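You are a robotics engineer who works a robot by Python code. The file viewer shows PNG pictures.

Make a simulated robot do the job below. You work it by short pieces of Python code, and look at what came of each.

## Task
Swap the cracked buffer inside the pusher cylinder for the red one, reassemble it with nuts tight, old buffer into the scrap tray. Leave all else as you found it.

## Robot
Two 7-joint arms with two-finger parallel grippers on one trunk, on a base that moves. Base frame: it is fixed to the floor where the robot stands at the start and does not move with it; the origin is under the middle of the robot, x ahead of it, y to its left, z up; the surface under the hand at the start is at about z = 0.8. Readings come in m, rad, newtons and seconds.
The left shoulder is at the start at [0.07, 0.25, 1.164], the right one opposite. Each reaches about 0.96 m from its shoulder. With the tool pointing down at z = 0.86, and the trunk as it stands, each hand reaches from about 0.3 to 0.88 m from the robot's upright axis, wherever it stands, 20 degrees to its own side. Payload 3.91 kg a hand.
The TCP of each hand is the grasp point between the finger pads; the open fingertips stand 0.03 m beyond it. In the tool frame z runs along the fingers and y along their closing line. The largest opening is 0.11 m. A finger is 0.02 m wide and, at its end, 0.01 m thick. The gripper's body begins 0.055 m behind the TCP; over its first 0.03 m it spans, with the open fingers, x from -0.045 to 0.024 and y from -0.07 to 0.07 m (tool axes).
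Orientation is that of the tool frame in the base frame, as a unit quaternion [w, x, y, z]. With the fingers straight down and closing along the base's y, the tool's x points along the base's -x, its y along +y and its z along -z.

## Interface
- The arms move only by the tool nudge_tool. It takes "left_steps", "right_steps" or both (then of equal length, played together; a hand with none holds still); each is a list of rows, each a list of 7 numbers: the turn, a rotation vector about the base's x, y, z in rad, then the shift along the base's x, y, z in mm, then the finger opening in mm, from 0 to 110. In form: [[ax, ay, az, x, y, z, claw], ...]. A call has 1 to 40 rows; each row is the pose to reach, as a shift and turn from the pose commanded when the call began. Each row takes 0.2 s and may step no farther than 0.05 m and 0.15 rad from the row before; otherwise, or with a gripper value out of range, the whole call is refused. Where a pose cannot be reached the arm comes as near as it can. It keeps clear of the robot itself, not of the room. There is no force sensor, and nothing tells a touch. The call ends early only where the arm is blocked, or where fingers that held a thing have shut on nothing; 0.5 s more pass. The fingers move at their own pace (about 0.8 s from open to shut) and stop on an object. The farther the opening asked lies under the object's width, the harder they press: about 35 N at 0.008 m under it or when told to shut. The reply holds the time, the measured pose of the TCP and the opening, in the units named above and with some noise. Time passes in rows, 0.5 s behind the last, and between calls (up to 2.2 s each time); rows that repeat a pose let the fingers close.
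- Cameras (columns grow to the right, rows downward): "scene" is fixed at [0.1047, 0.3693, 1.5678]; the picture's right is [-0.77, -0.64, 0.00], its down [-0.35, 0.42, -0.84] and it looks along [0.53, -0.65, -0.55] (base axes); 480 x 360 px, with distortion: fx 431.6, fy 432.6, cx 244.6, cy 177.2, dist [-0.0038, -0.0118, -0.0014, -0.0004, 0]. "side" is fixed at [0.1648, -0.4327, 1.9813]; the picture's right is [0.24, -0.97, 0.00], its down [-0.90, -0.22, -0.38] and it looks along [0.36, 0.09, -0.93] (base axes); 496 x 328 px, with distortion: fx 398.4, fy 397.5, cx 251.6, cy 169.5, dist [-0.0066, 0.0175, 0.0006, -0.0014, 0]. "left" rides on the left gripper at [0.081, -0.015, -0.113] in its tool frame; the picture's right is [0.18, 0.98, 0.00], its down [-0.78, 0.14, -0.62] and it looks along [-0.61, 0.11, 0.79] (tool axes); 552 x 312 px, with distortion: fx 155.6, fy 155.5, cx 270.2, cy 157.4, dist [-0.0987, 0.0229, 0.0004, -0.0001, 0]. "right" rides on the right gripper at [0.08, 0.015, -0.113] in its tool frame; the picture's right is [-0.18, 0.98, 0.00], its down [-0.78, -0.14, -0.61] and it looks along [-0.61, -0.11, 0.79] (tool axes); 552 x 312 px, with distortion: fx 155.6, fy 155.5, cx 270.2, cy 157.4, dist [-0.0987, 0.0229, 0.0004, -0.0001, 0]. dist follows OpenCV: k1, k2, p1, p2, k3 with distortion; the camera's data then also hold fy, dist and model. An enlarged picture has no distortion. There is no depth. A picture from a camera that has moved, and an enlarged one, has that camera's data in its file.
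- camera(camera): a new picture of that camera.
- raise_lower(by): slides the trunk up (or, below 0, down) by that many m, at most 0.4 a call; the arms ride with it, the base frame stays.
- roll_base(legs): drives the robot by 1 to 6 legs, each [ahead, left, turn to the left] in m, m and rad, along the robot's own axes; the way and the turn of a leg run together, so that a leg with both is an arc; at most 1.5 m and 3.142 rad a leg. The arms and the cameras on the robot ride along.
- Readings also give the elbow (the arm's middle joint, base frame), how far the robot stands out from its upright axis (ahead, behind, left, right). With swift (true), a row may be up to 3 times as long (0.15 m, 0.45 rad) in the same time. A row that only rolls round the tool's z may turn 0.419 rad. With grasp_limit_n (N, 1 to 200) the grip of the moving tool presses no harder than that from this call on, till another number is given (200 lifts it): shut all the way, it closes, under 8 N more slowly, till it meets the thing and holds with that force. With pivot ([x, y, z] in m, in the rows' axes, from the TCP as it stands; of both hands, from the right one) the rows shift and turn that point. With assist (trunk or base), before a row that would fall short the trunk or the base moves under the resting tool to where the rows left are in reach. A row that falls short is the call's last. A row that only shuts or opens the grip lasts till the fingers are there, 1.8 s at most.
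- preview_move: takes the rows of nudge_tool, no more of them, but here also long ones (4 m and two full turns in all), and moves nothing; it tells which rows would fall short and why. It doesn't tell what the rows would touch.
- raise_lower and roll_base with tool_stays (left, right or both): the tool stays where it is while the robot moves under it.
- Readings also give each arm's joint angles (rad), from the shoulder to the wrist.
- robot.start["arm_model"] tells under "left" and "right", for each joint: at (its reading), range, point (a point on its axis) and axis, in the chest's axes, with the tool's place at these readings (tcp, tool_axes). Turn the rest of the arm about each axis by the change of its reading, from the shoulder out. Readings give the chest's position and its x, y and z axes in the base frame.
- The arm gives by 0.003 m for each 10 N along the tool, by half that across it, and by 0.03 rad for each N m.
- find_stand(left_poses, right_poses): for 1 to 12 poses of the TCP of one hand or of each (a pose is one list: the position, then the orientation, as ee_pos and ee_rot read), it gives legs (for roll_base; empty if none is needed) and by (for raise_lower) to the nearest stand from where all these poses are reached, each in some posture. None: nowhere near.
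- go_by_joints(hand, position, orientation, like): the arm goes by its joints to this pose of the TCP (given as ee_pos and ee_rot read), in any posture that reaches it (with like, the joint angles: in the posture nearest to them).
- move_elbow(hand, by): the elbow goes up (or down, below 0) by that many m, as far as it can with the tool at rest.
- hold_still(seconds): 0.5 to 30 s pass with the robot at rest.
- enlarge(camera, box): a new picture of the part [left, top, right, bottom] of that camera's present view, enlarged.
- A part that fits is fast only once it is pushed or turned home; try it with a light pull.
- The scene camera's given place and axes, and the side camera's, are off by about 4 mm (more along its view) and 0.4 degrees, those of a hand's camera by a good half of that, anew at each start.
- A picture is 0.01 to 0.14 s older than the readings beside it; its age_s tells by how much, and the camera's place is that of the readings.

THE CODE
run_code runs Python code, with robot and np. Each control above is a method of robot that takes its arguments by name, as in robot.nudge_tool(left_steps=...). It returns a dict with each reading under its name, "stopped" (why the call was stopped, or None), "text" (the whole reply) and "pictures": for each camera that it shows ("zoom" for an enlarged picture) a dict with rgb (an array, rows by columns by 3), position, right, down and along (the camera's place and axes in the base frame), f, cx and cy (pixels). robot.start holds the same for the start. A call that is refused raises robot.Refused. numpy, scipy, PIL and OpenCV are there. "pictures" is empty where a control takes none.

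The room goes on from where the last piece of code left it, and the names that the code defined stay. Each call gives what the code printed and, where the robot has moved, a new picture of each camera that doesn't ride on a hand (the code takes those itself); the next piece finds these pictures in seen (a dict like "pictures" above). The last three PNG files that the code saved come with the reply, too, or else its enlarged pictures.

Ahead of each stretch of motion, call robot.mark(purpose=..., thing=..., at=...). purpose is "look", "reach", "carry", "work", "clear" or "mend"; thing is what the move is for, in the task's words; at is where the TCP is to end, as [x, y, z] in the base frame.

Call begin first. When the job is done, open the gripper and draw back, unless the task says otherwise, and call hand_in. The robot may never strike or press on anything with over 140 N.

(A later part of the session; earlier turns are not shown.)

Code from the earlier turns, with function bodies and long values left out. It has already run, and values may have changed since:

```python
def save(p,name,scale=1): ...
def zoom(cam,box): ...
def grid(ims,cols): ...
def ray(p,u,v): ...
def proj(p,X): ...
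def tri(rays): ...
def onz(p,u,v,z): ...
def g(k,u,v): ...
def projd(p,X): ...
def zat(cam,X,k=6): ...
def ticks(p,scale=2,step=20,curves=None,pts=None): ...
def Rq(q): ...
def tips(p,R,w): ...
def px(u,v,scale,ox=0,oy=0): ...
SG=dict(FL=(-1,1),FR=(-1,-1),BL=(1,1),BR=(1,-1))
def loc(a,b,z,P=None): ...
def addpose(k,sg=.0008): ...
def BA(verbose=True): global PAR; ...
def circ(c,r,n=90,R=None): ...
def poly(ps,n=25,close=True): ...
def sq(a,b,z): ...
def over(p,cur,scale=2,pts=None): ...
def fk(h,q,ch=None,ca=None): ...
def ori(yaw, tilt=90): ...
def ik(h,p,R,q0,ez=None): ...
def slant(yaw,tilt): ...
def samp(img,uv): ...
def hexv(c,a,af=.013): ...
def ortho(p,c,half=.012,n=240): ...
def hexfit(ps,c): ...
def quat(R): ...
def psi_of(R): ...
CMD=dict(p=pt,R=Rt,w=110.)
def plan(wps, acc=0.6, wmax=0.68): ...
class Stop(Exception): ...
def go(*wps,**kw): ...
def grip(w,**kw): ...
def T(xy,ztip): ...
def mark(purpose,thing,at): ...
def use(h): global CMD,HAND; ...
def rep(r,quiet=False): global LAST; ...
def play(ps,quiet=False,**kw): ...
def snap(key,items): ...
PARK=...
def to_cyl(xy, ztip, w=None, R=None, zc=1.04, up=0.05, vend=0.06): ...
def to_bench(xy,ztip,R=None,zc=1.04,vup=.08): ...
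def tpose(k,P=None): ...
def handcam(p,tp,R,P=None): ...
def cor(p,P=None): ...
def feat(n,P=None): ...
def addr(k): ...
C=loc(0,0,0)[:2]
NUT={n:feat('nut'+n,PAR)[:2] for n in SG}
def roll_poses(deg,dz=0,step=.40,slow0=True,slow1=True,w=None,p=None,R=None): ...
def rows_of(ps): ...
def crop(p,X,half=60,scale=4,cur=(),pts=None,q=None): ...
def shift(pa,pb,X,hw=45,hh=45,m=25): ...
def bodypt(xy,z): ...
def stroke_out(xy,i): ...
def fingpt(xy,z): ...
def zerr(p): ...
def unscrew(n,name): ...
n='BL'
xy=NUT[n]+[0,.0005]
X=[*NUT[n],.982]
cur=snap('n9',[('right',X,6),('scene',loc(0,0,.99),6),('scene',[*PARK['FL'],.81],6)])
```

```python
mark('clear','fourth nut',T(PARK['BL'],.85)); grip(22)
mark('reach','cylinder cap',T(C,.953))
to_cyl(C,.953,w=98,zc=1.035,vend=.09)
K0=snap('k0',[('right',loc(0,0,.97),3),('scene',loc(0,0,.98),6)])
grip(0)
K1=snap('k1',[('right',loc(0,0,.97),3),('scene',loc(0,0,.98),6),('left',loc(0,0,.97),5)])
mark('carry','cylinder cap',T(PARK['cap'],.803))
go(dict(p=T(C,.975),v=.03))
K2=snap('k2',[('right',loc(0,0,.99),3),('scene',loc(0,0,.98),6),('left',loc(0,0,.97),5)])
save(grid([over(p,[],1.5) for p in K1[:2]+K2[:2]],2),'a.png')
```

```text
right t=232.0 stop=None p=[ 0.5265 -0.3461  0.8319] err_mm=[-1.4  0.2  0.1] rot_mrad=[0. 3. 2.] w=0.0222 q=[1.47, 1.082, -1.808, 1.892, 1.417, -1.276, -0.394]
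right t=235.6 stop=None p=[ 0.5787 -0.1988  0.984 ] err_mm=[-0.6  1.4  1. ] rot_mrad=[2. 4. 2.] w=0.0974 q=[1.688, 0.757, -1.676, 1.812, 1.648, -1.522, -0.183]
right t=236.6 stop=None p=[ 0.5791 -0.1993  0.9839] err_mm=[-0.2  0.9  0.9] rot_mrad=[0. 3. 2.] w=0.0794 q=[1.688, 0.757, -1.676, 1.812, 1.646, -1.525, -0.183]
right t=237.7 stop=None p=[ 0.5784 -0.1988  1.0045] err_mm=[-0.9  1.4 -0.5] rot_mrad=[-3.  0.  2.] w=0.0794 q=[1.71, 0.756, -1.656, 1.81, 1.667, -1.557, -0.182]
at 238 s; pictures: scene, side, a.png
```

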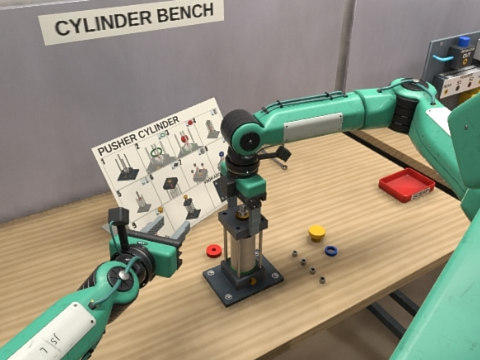

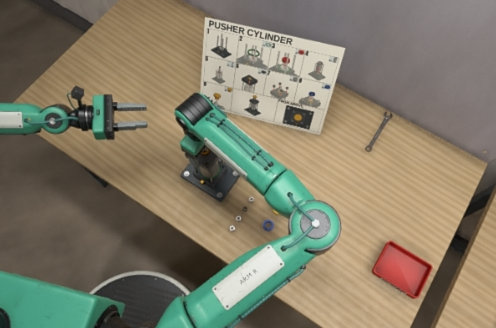

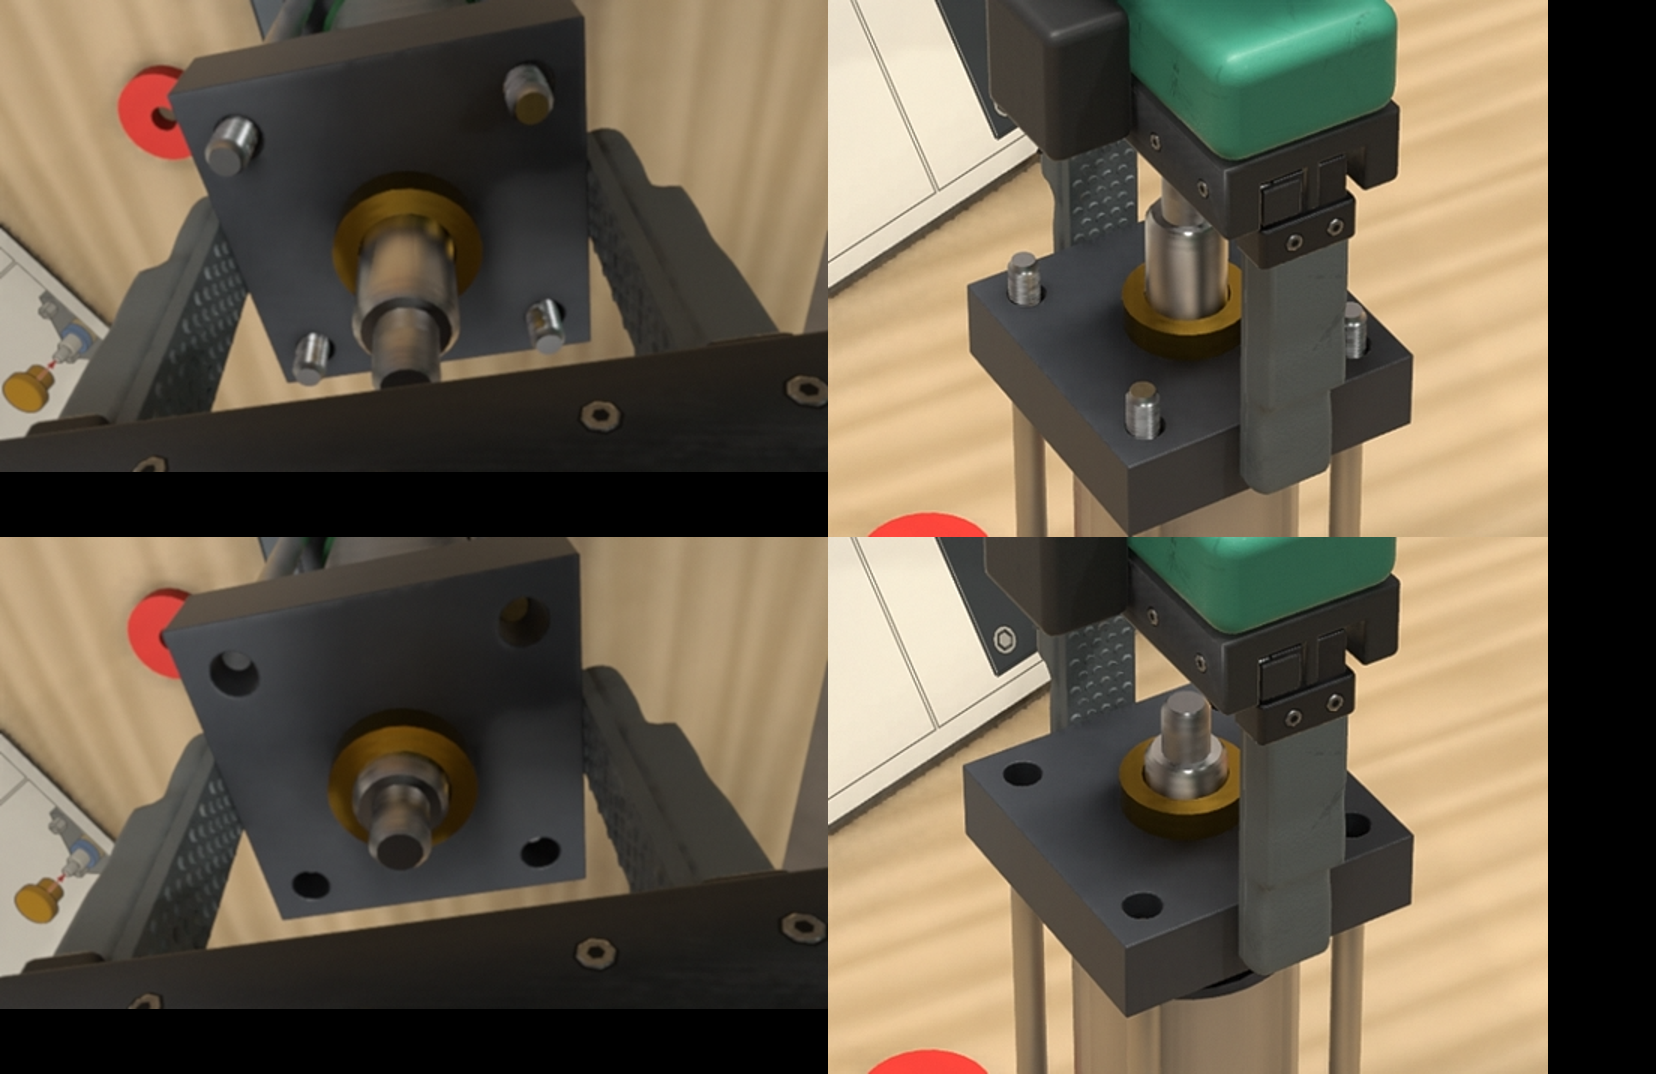

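```python
k=PARK['cap']; to_bench(k,.8038,zc=1.035,vup=.06)
K3=snap('k3',[('right',[*k,.82],3),('scene',[*k,.82],6),('scene',loc(0,0,.97),6),('left',loc(0,0,.97),5),('side',loc(0,0,.95),6),('scene',[*PARK['FL'],.81],6)]); print(zerr(K3[0]))
def sqat(c,z,h=.04): return sq(h,h,z)+[*(np.array(c)-C),0]
save(grid([over(p,[sqat(k,.8),sqat(k,.82),circ(loc(0,0,.9503),.028),circ(loc(0,0,.9503),.025),circ(loc(0,0,1.018),.0045,30),circ(loc(0,0,1.002),.01,40)]+[circ([*NUT[n],.981],.003,20) for n in SG],1.5) for p in K3],2),'a.png')
```

```text
right t=242.3 stop=None p=[ 0.4652 -0.5243  0.8362] err_mm=[0.7 1.1 2.4] rot_mrad=[0. 3. 2.] w=0.0794 q=[1.471, 1.456, -1.822, 1.843, 1.463, -1.239, -0.826]
1.6927215525841532
at 242 s; pictures: scene, side, a.png
```

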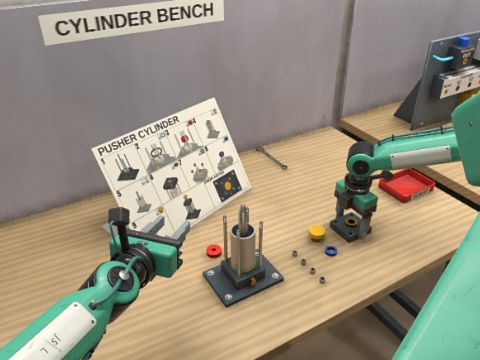

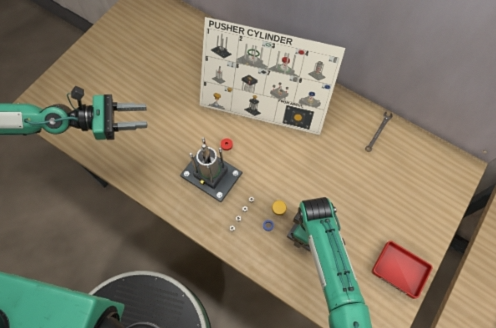

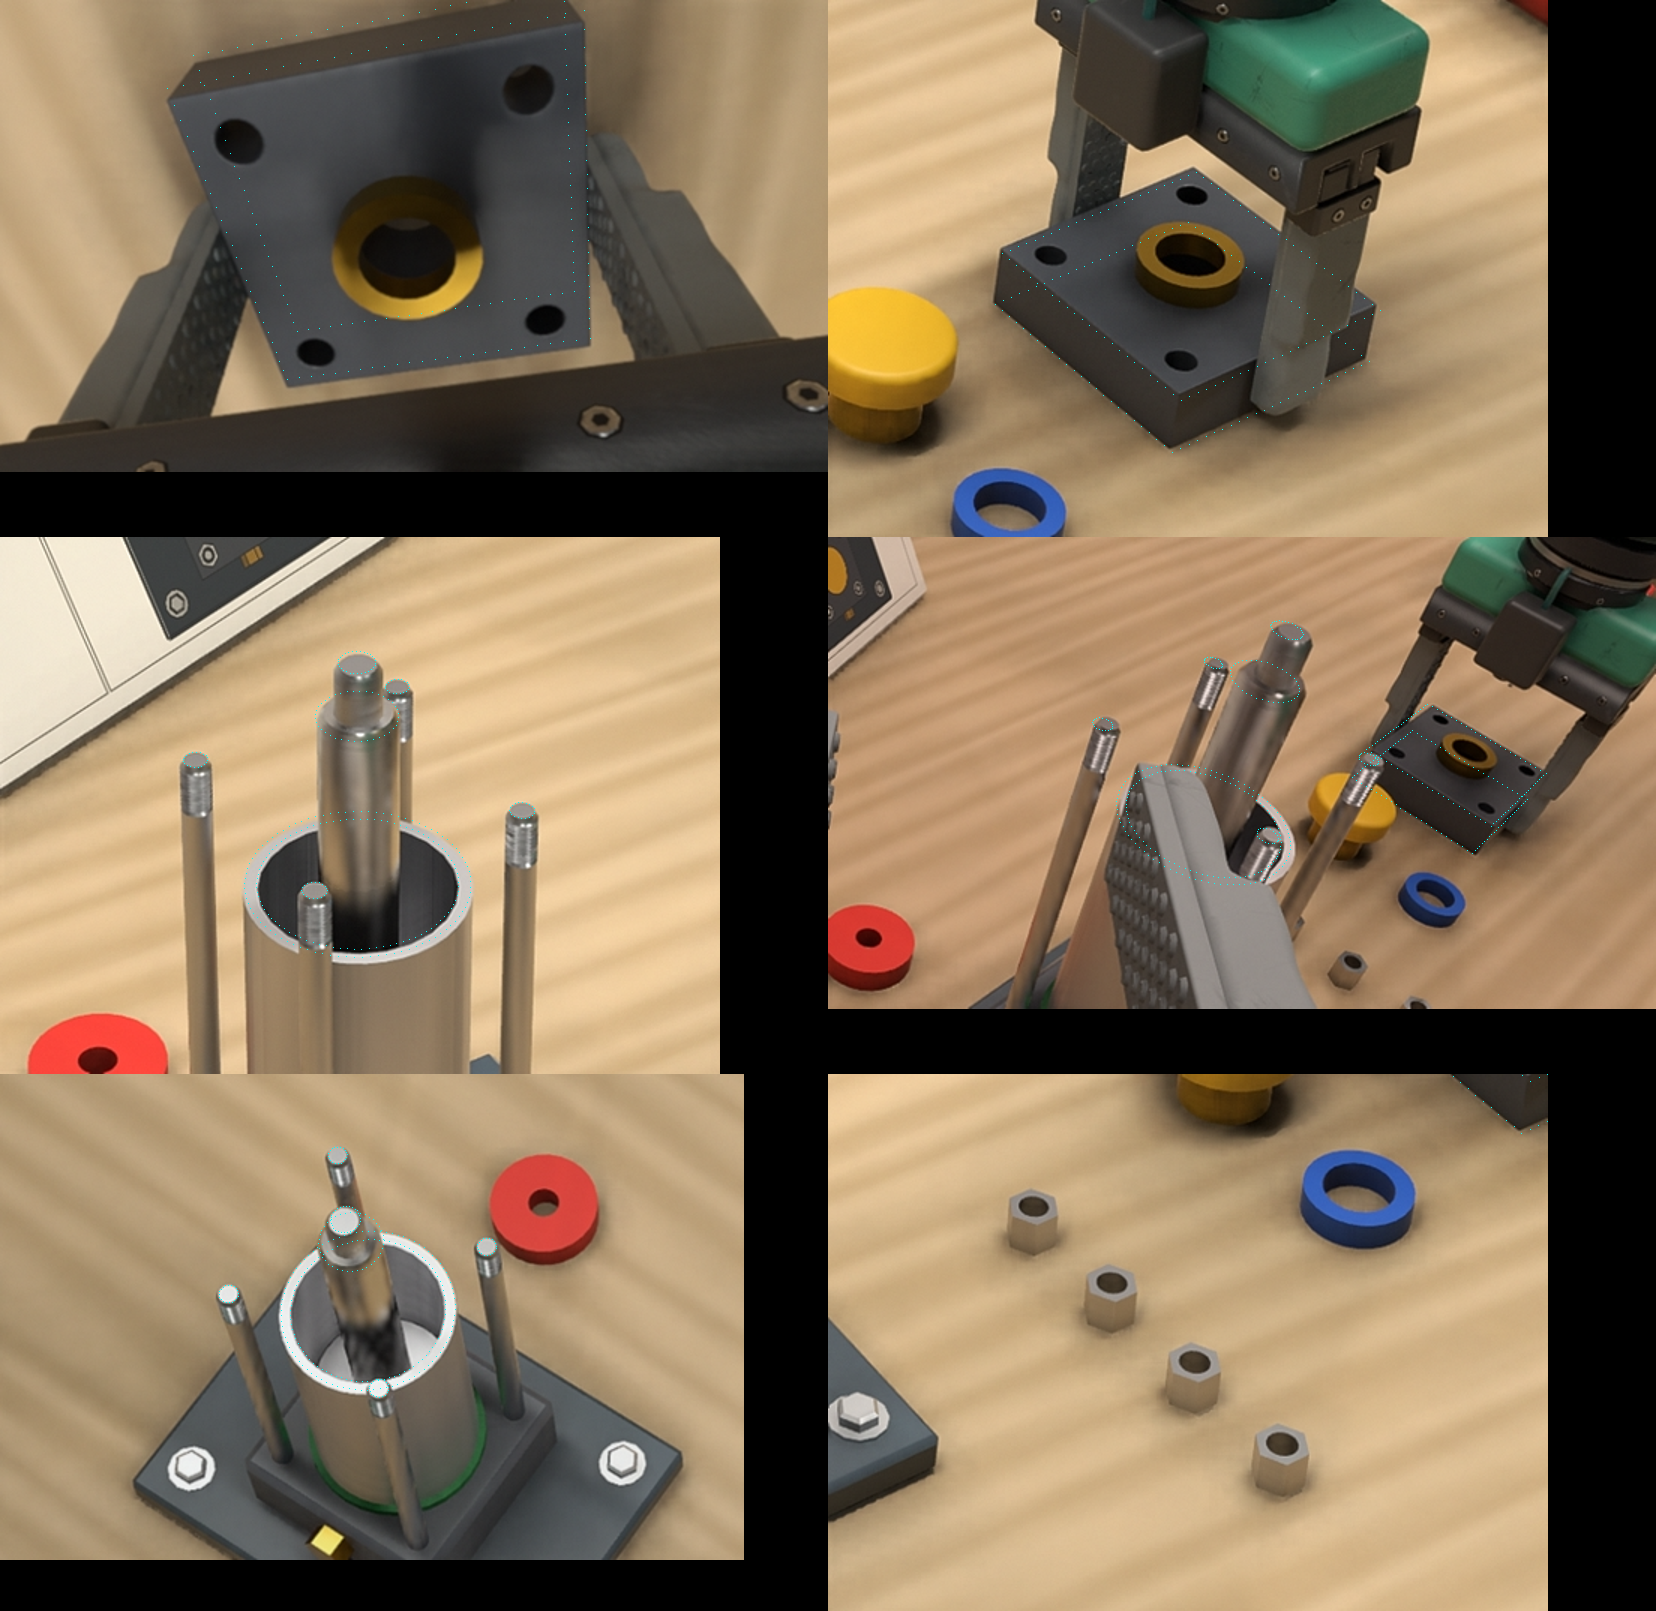

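```python
go(dict(p=T(k,.8023),v=.02))
mark('clear','cylinder cap',T(k,.85)); grip(96)
mark('reach','piston rod',T(C,.972))
to_cyl(C,.972,w=36,zc=1.035,vend=.08)
grip(0)
PARK['piston']=loc(-.12,-.04,0)[:2]
Q1=snap('q1',[('right',loc(0,0,.97),4),('scene',[*k,.82],6)])
mark('carry','piston',T(PARK['piston'],.91))
go(dict(p=T(C,1.075),v=.06))
Q2=snap('q2',[('right',loc(0,0,.97),5),('scene',loc(0,0,.97),6),('left',loc(0,0,.97),5),('scene',loc(0,0,.86),6)])
tubetop=[circ(loc(0,0,.9503),.028),circ(loc(0,0,.9503),.025)]
save(grid([over(p,[sqat(k,.8),sqat(k,.82)]+tubetop,1.5) for p in Q1+Q2],2),'a.png')
```

```text
right t=242.7 stop=None p=[ 0.4654 -0.5244  0.8362] err_mm=[0.9 1.  3.9] rot_mrad=[2. 4. 2.] w=0.0794 q=[1.471, 1.454, -1.82, 1.843, 1.464, -1.239, -0.826]
right t=243.5 stop=None p=[ 0.4653 -0.525   0.8305] err_mm=[ 0.8  0.4 -1.8] rot_mrad=[-4. -1.  4.] w=0.0954 q=[1.464, 1.454, -1.824, 1.845, 1.452, -1.229, -0.819]
right t=247.7 stop=None p=[ 0.58   -0.1997  1.0014] err_mm=[ 0.7  0.5 -0.6] rot_mrad=[6. 2. 2.] w=0.0353 q=[1.709, 0.756, -1.66, 1.808, 1.67, -1.548, -0.187]
right t=248.2 stop=None p=[ 0.5797 -0.1998  1.0014] err_mm=[ 0.4  0.4 -0.6] rot_mrad=[6. 2. 2.] w=0.0197 q=[1.709, 0.757, -1.66, 1.808, 1.67, -1.548, -0.185]
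right t=250.7 stop=None p=[ 0.5798 -0.2012  1.1036] err_mm=[ 0.5 -1.  -1.4] rot_mrad=[-1.  2.  2.] w=0.0197 q=[1.843, 0.735, -1.58, 1.751, 1.798, -1.703, -0.202]
at 251 s; pictures: scene, side, a.png
```

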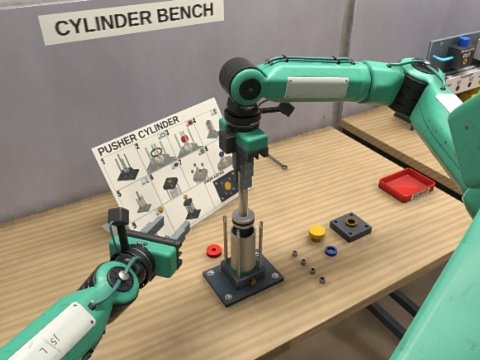

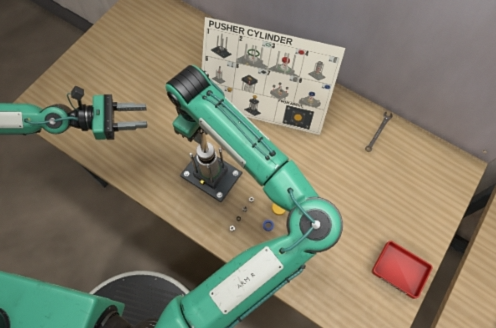

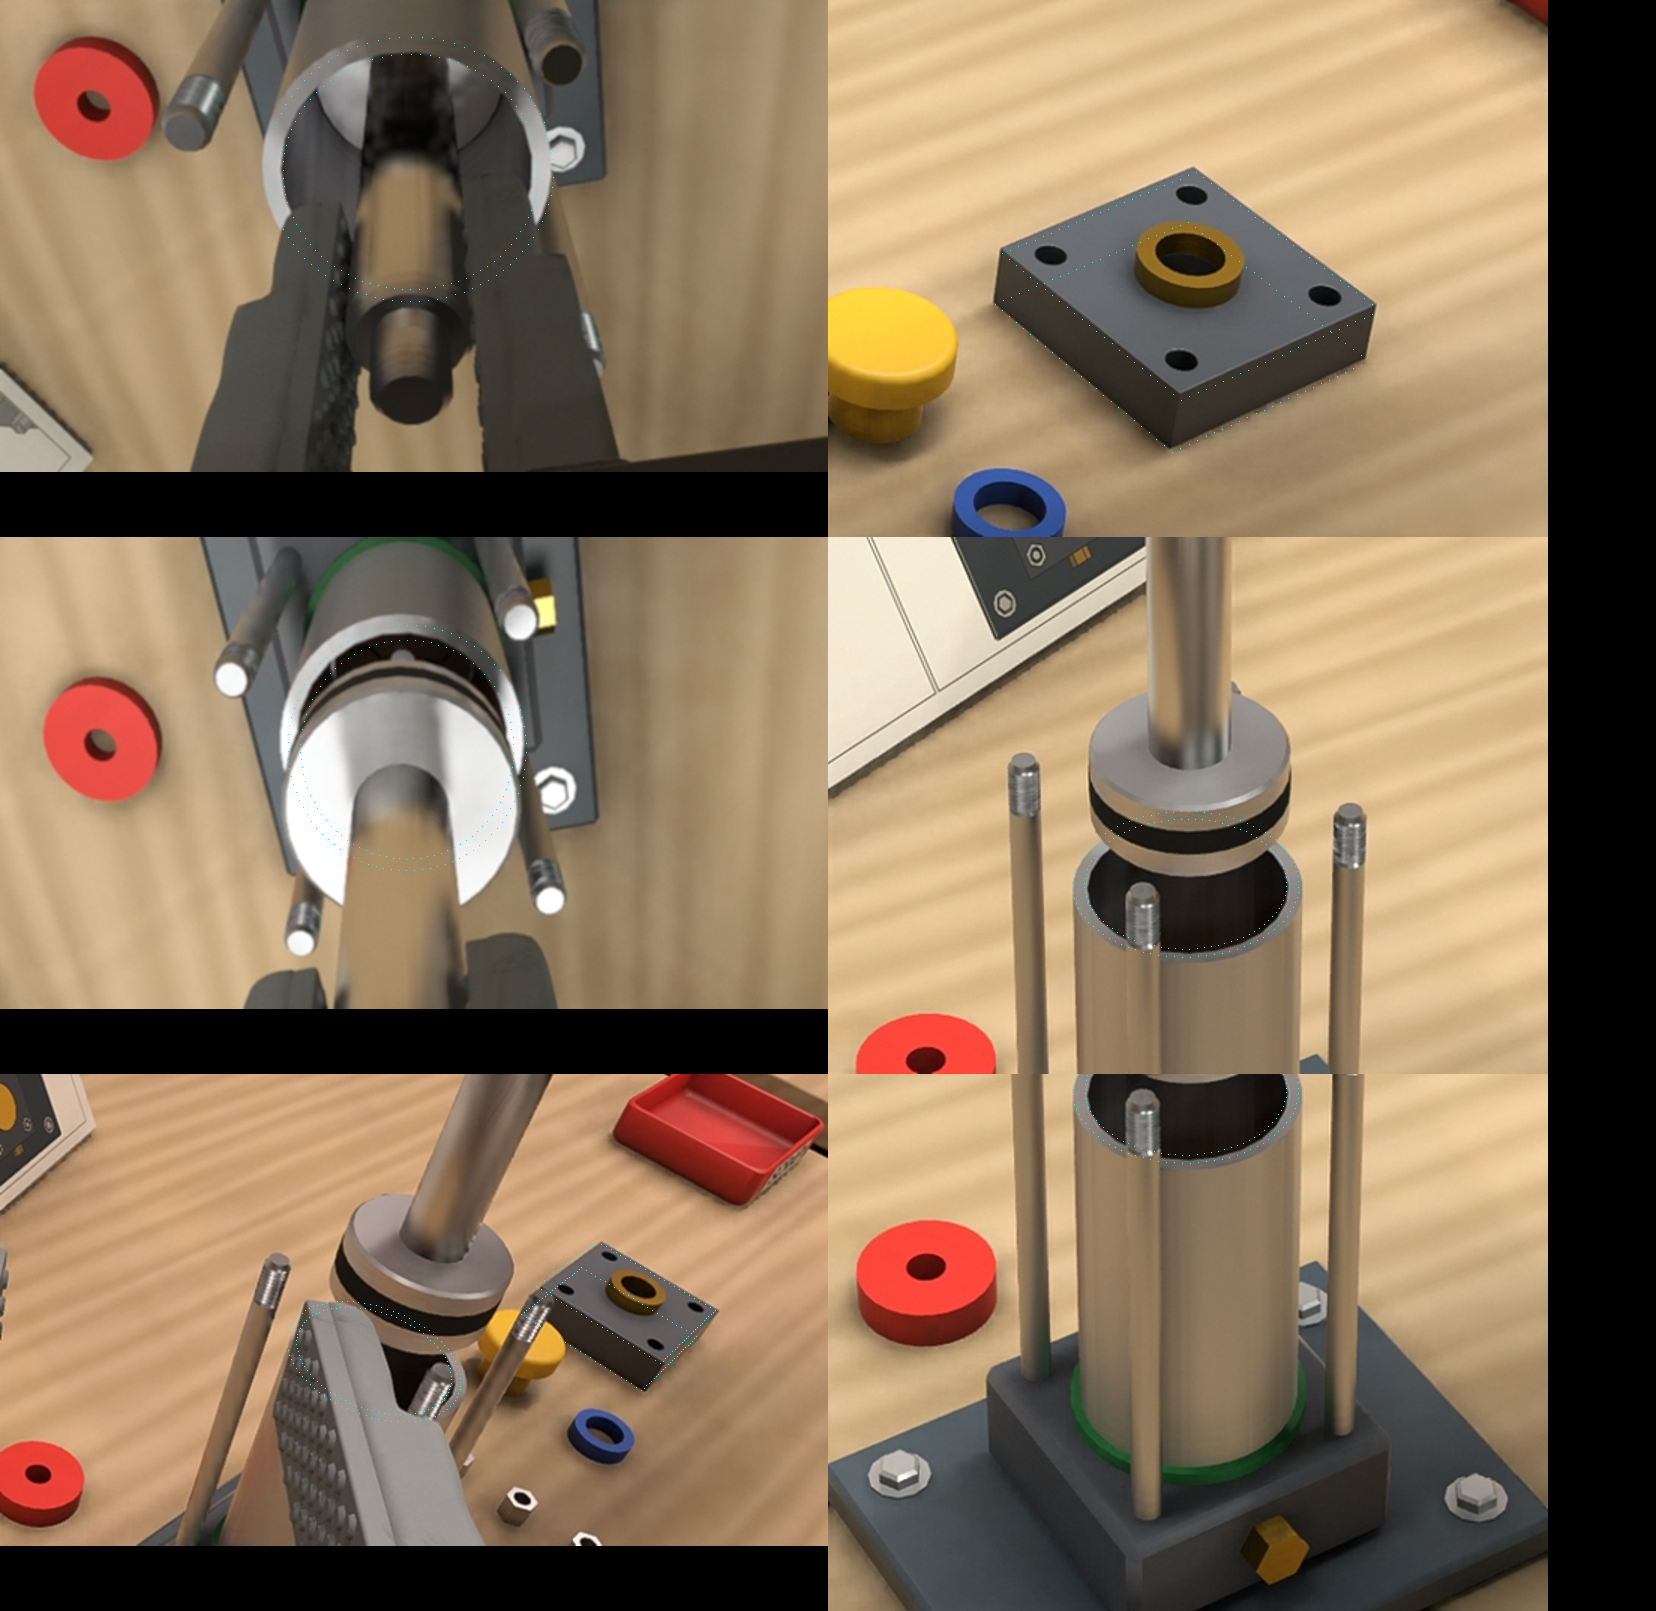

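```python
from scipy.optimize import brentq
def zfront(p,v,r,c=None,lo=.75,hi=1.15,fn=np.max):
    c=C if c is None else c; return brentq(lambda z:fn(proj(cor(p),circ([*c,z],r,360))[:,1])-v,lo,hi)
zb=zfront(Q2[1],px(0,877,1.5,0,537)[1],.0245); zt=zfront(Q2[1],px(0,809,1.5,0,537)[1],.0245); print(zb,zt)
PL=1.074-zb+.0005; print(PL)
k=PARK['piston']; assert .1<PL<.12
go(dict(p=T(C,1.10),v=.08),dict(p=T(C,1.13),v=.12,b=.025),dict(p=T(k,1.125),b=.045,v=.18),dict(p=T(k,.8+PL+.02),v=.18),dict(p=T(k,.8+PL),v=.03))
Q3=snap('q3',[('right',[*k,.82],5),('scene',[*k,.85],6),('side',loc(0,0,.9),6),('scene',loc(0,0,.9),5)]); print(zerr(Q3[0]))
save(grid([over(p,[circ([*k,.8],.0245),circ([*k,.82],.0245)],1.5) for p in Q3],2),'a.png')
```

```text
0.9722580235919445 0.9929864692556556
0.1022419764080556
right t=254.3 stop=None p=[ 0.4534 -0.1966  0.933 ] err_mm=[0.6 1.1 0.8] rot_mrad=[ 1. -2.  2.] w=0.0197 q=[1.63, 0.885, -1.742, 2.208, 1.52, -1.449, 0.093]
0.7007451445285584
at 254 s; pictures: scene, side, a.png
```

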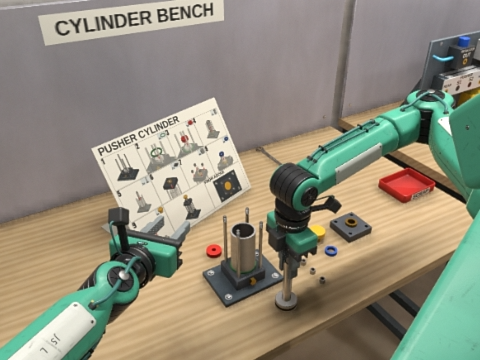

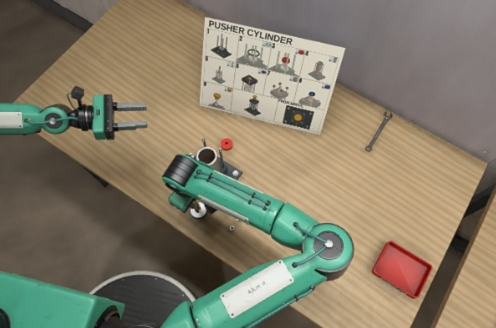

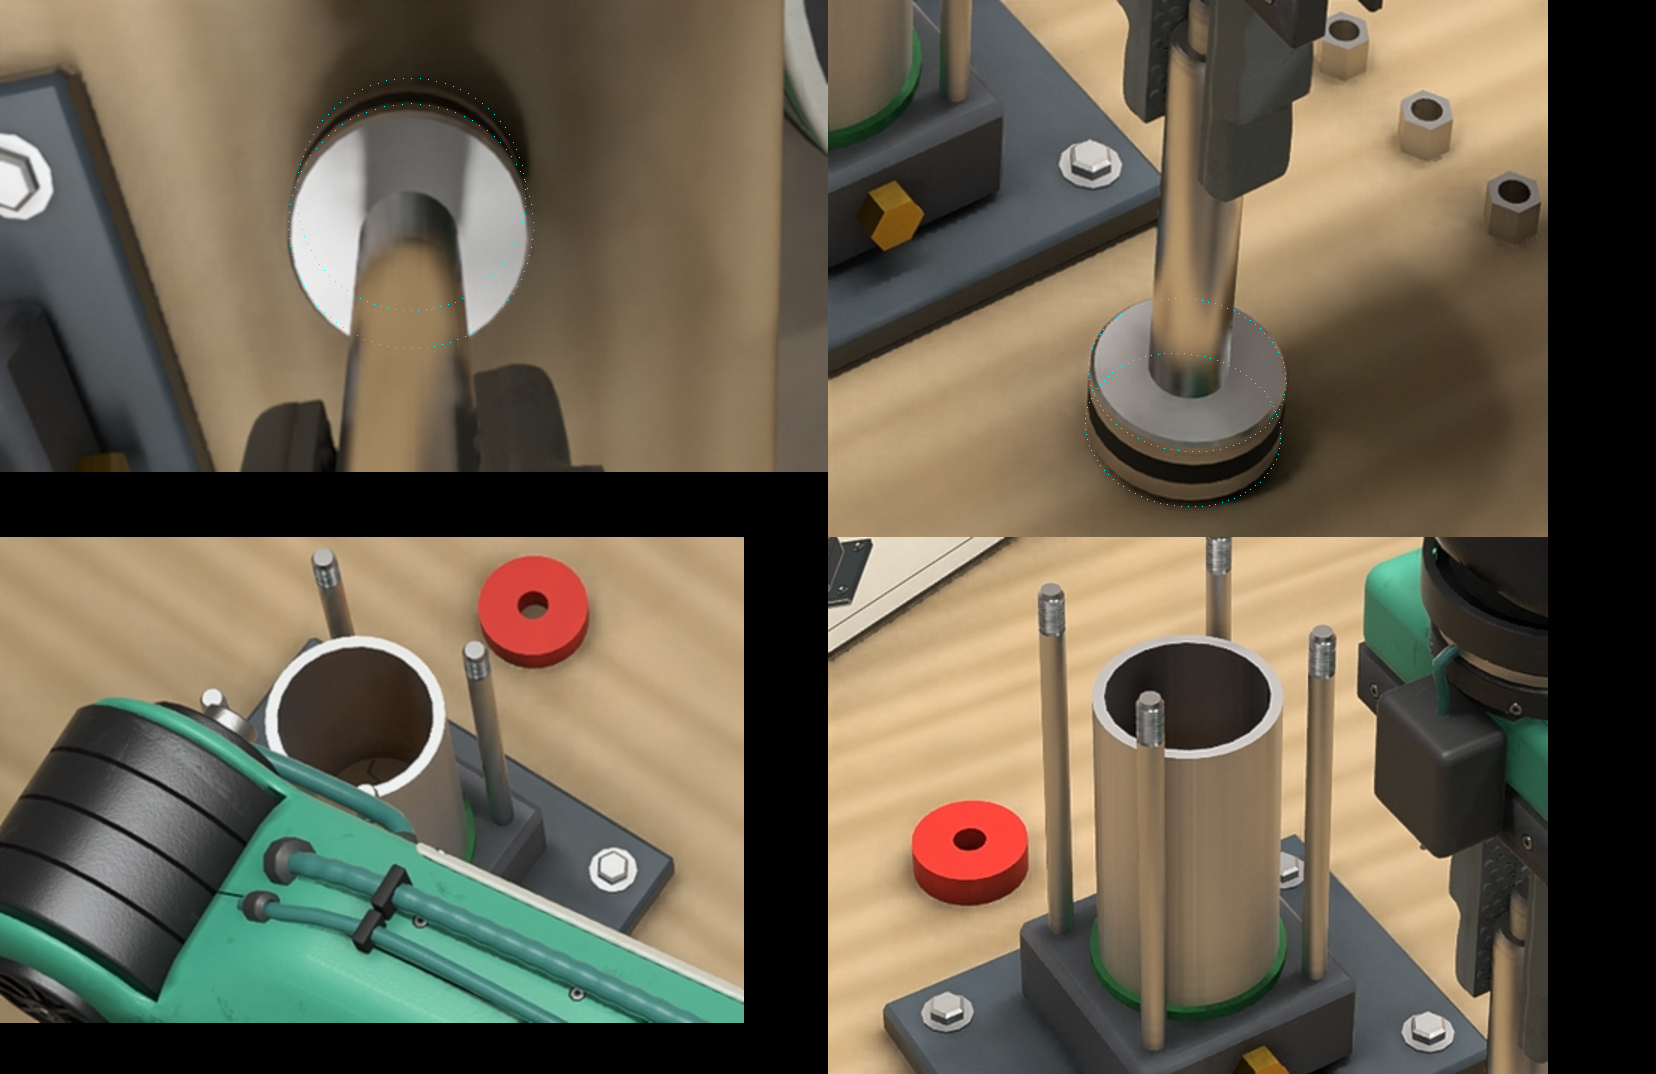

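```python
go(dict(p=T(k,.8+PL-.002),v=.02))
Q4=snap('q4',[('right',[*k,.82],5),('scene',[*k,.85],6)]); print(zerr(Q4[0]),shift(Q3[1],Q4[1],[*k,.81],60,40,10))
save(grid([over(p,[circ([*k,.8],.0245),circ([*k,.82],.0245)],1.5) for p in Q4],2),'a.png')
```

```text
right t=254.6 stop=None p=[ 0.4537 -0.1964  0.933 ] err_mm=[0.9 1.3 2.8] rot_mrad=[-1.  2.  2.] w=0.0197 q=[1.628, 0.881, -1.742, 2.204, 1.522, -1.45, 0.091]
3.000745144528527 (array([-0.0377,  0.0077]), np.float32(0.9975944))
at 255 s; pictures: scene, side, a.png
```

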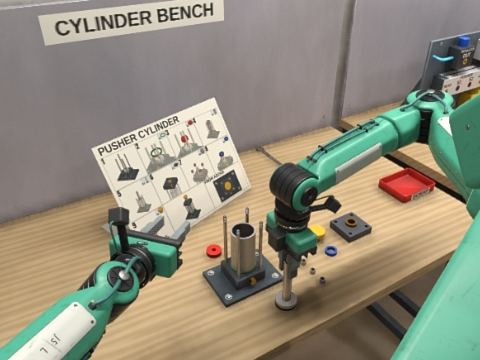

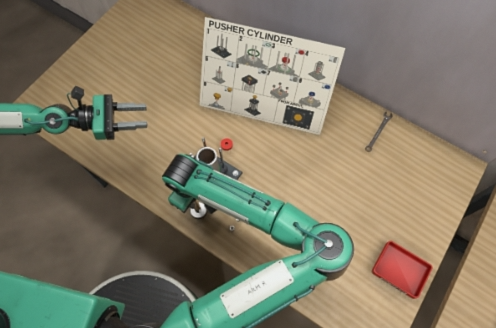

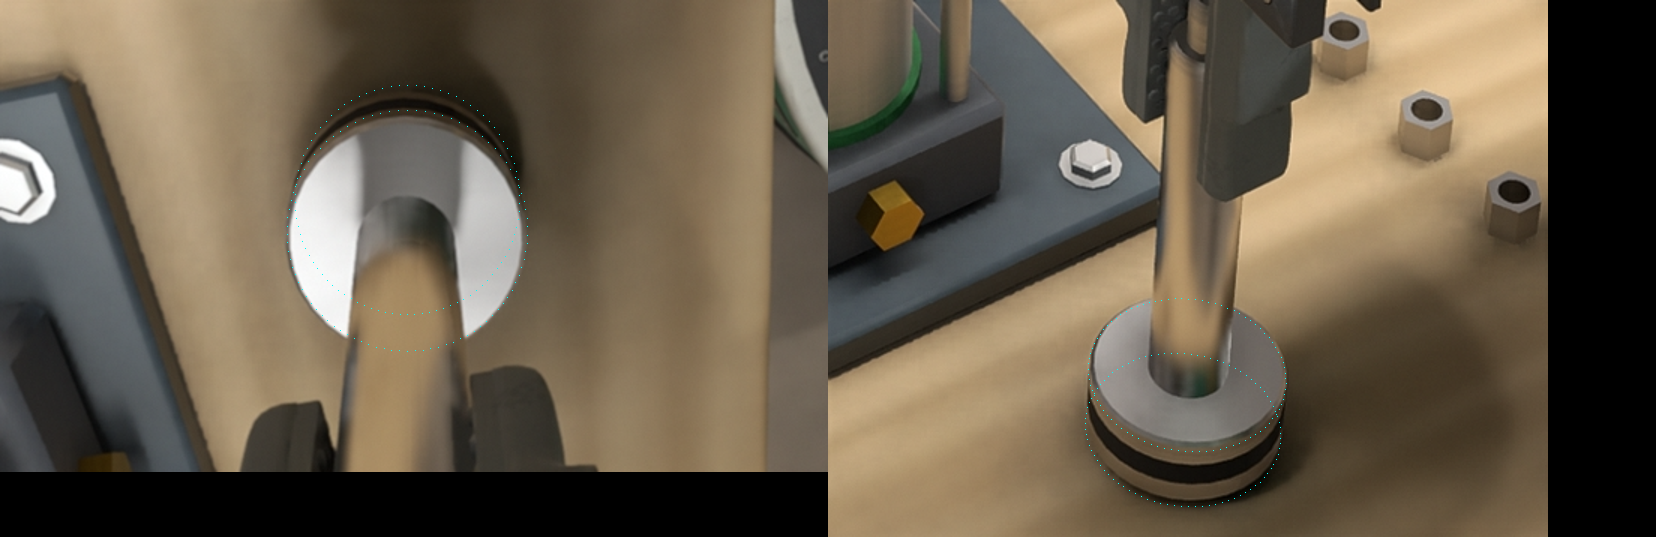

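```python
mark('clear','piston',T(k,.97)); grip(40)
mark('reach','cylinder tube',T(C,.915))
go(dict(p=T(k,.965),v=.12),dict(p=T(k,1.03),w=72,b=.045),dict(p=T(C,1.03),b=.035),dict(p=T(C,.985),v=.15),dict(p=T(C,.915),v=.09))
grip(0)
U1=snap('u1',[('right',loc(0,0,.92),4),('scene',loc(0,0,.86),6)])
mark('carry','cylinder tube',T(PARK['tube'],.873))
go(dict(p=T(C,.93),v=.03),dict(p=T(C,.965),v=.05))
U2=snap('u2',[('right',loc(0,0,.9),4),('scene',loc(0,0,.86),6)]); print(zerr(U2[0]))
save(grid([over(p,[circ([*C,.892],.028)],1.5) for p in U1+U2],2),'a.png')
```

```text
right t=255.2 stop=None p=[ 0.4524 -0.1972  0.9306] err_mm=[-0.4  0.5  0.4] rot_mrad=[-1.  4.  2.] w=0.0396 q=[1.625, 0.883, -1.744, 2.203, 1.518, -1.447, 0.089]
right t=258.4 stop=None p=[ 0.5791 -0.1981  0.9456] err_mm=[-0.2  2.1  0.6] rot_mrad=[-1.  2.  2.] w=0.0717 q=[1.625, 0.752, -1.698, 1.81, 1.585, -1.473, -0.178]
right t=259.7 stop=None p=[ 0.5793 -0.1994  0.9452] err_mm=[-0.   0.8  0.2] rot_mrad=[0. 3. 2.] w=0.0564 q=[1.625, 0.75, -1.696, 1.806, 1.587, -1.475, -0.18]
right t=261.9 stop=None p=[ 0.5792 -0.2     0.9956] err_mm=[-0.1  0.2  0.6] rot_mrad=[-1.  4.  1.] w=0.0564 q=[1.709, 0.754, -1.67, 1.806, 1.667, -1.543, -0.187]
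0.5427215525841689
at 262 s; pictures: scene, side, a.png
```

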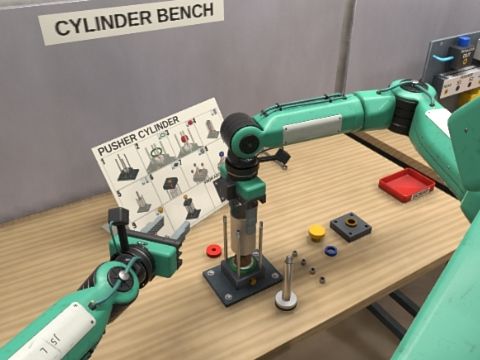

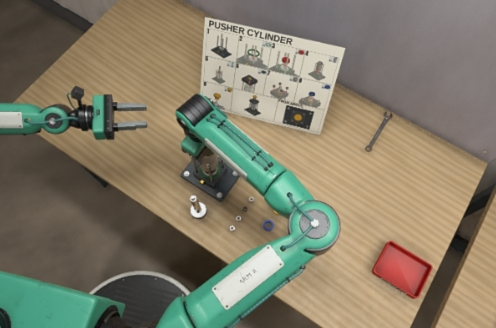

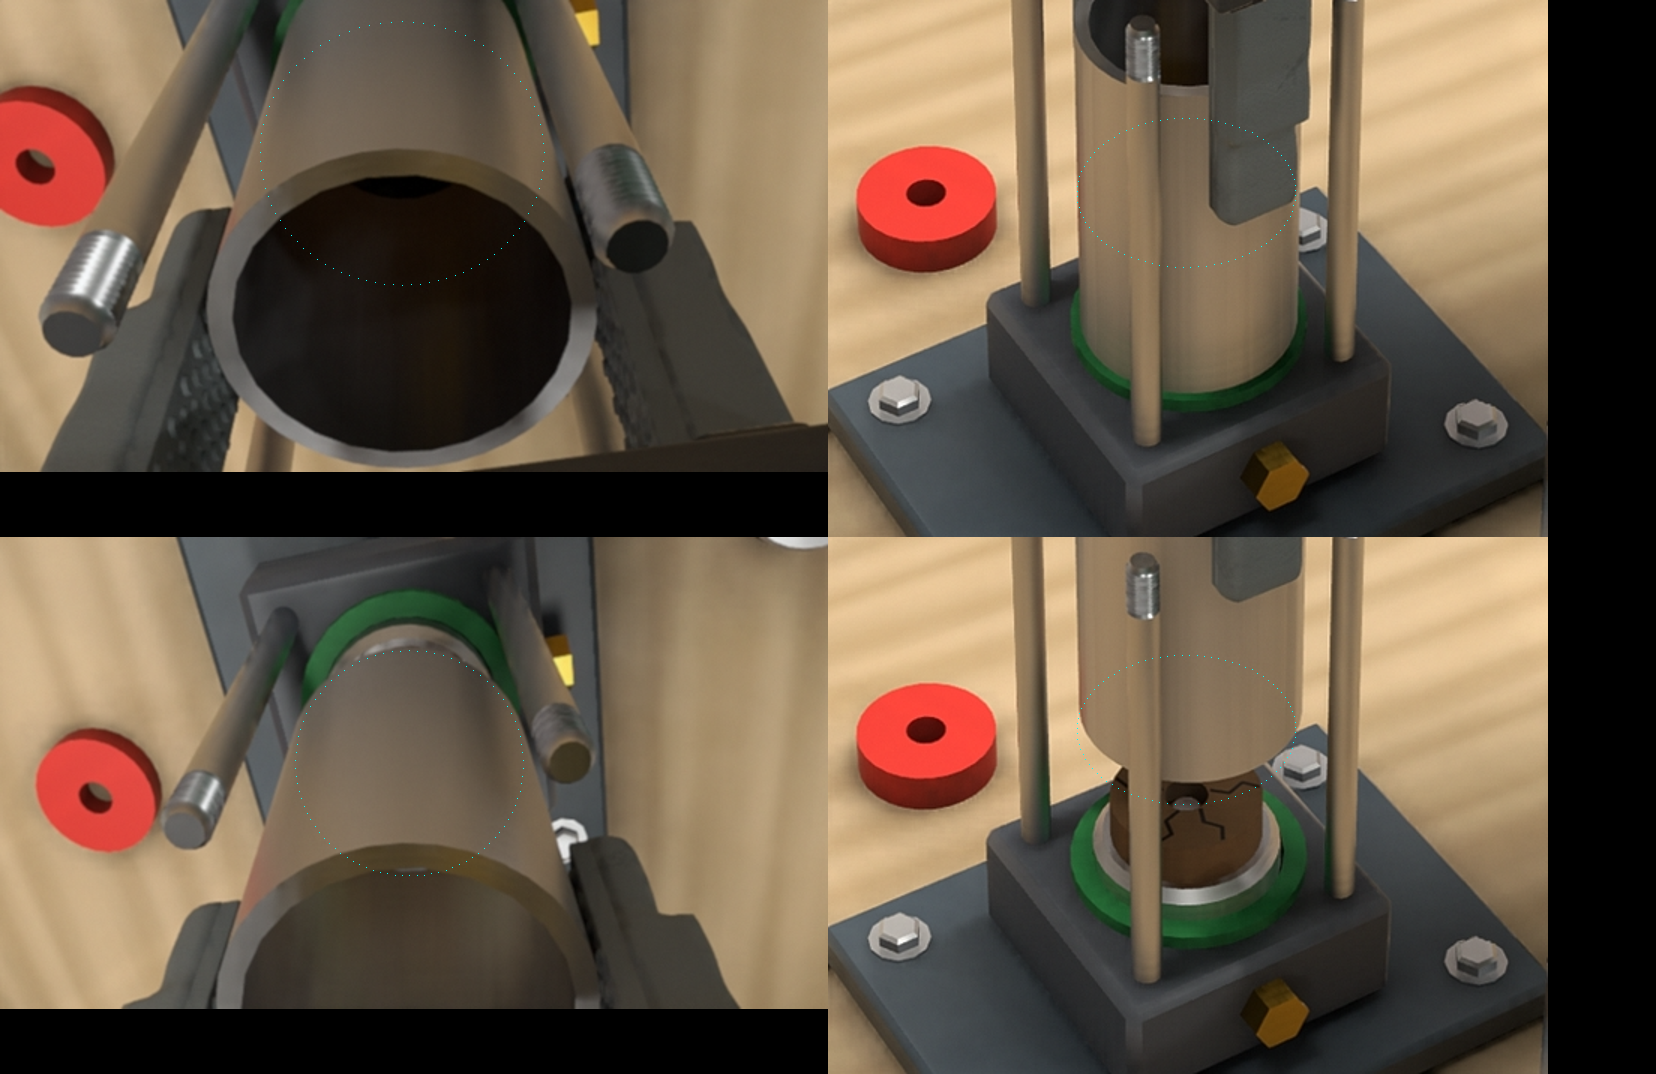

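```python
z0=zfront(U1[1],px(0,393,1.5)[1],.0283); z1_=zfront(U2[1],px(0,782,1.5,0,537)[1],.0283); print(z0,z1_)
TL=.9653-z1_; print(TL,.9152-z0); assert .06<TL<.08
k=PARK['tube']
go(dict(p=T(C,1.06),v=.1),dict(p=T(C,1.09),v=.15,b=.027),dict(p=T(k+(C-k)*.2,1.085),b=.06,R=ori(20)),dict(p=T(k,.8+TL+.06),b=.03,R=ori(-19.5)),dict(p=T(k,.8+TL+.015),v=.15),dict(p=T(k,.8+TL),v=.03))
U3=snap('u3',[('right',[*k,.85],4),('scene',[*k,.85],6),('scene',loc(0,0,.86),6),('side',loc(0,0,.88),6),('left',loc(0,0,.86),6)]); print(zerr(U3[0]))
save(grid([over(p,[circ([*k,.8],.0283),circ([*C,.869],.02),circ([*C,.857],.02),circ([*C,.847],.031),circ([*C,.853],.0245)],1.5) for p in U3],2),'a.png')
```

```text
0.8485895981373828 0.8996525467767456
0.06564745322325449 0.06661040186261724
right t=266.8 stop=None p=[ 0.3873 -0.3994  0.8956] err_mm=[-0.5 -1.9 -0. ] rot_mrad=[3. 4. 3.] w=0.0564 q=[1.562, 1.497, -1.796, 2.292, 1.414, -1.393, 1.147]
0.3952683293295678
at 267 s; pictures: scene, side, a.png
```

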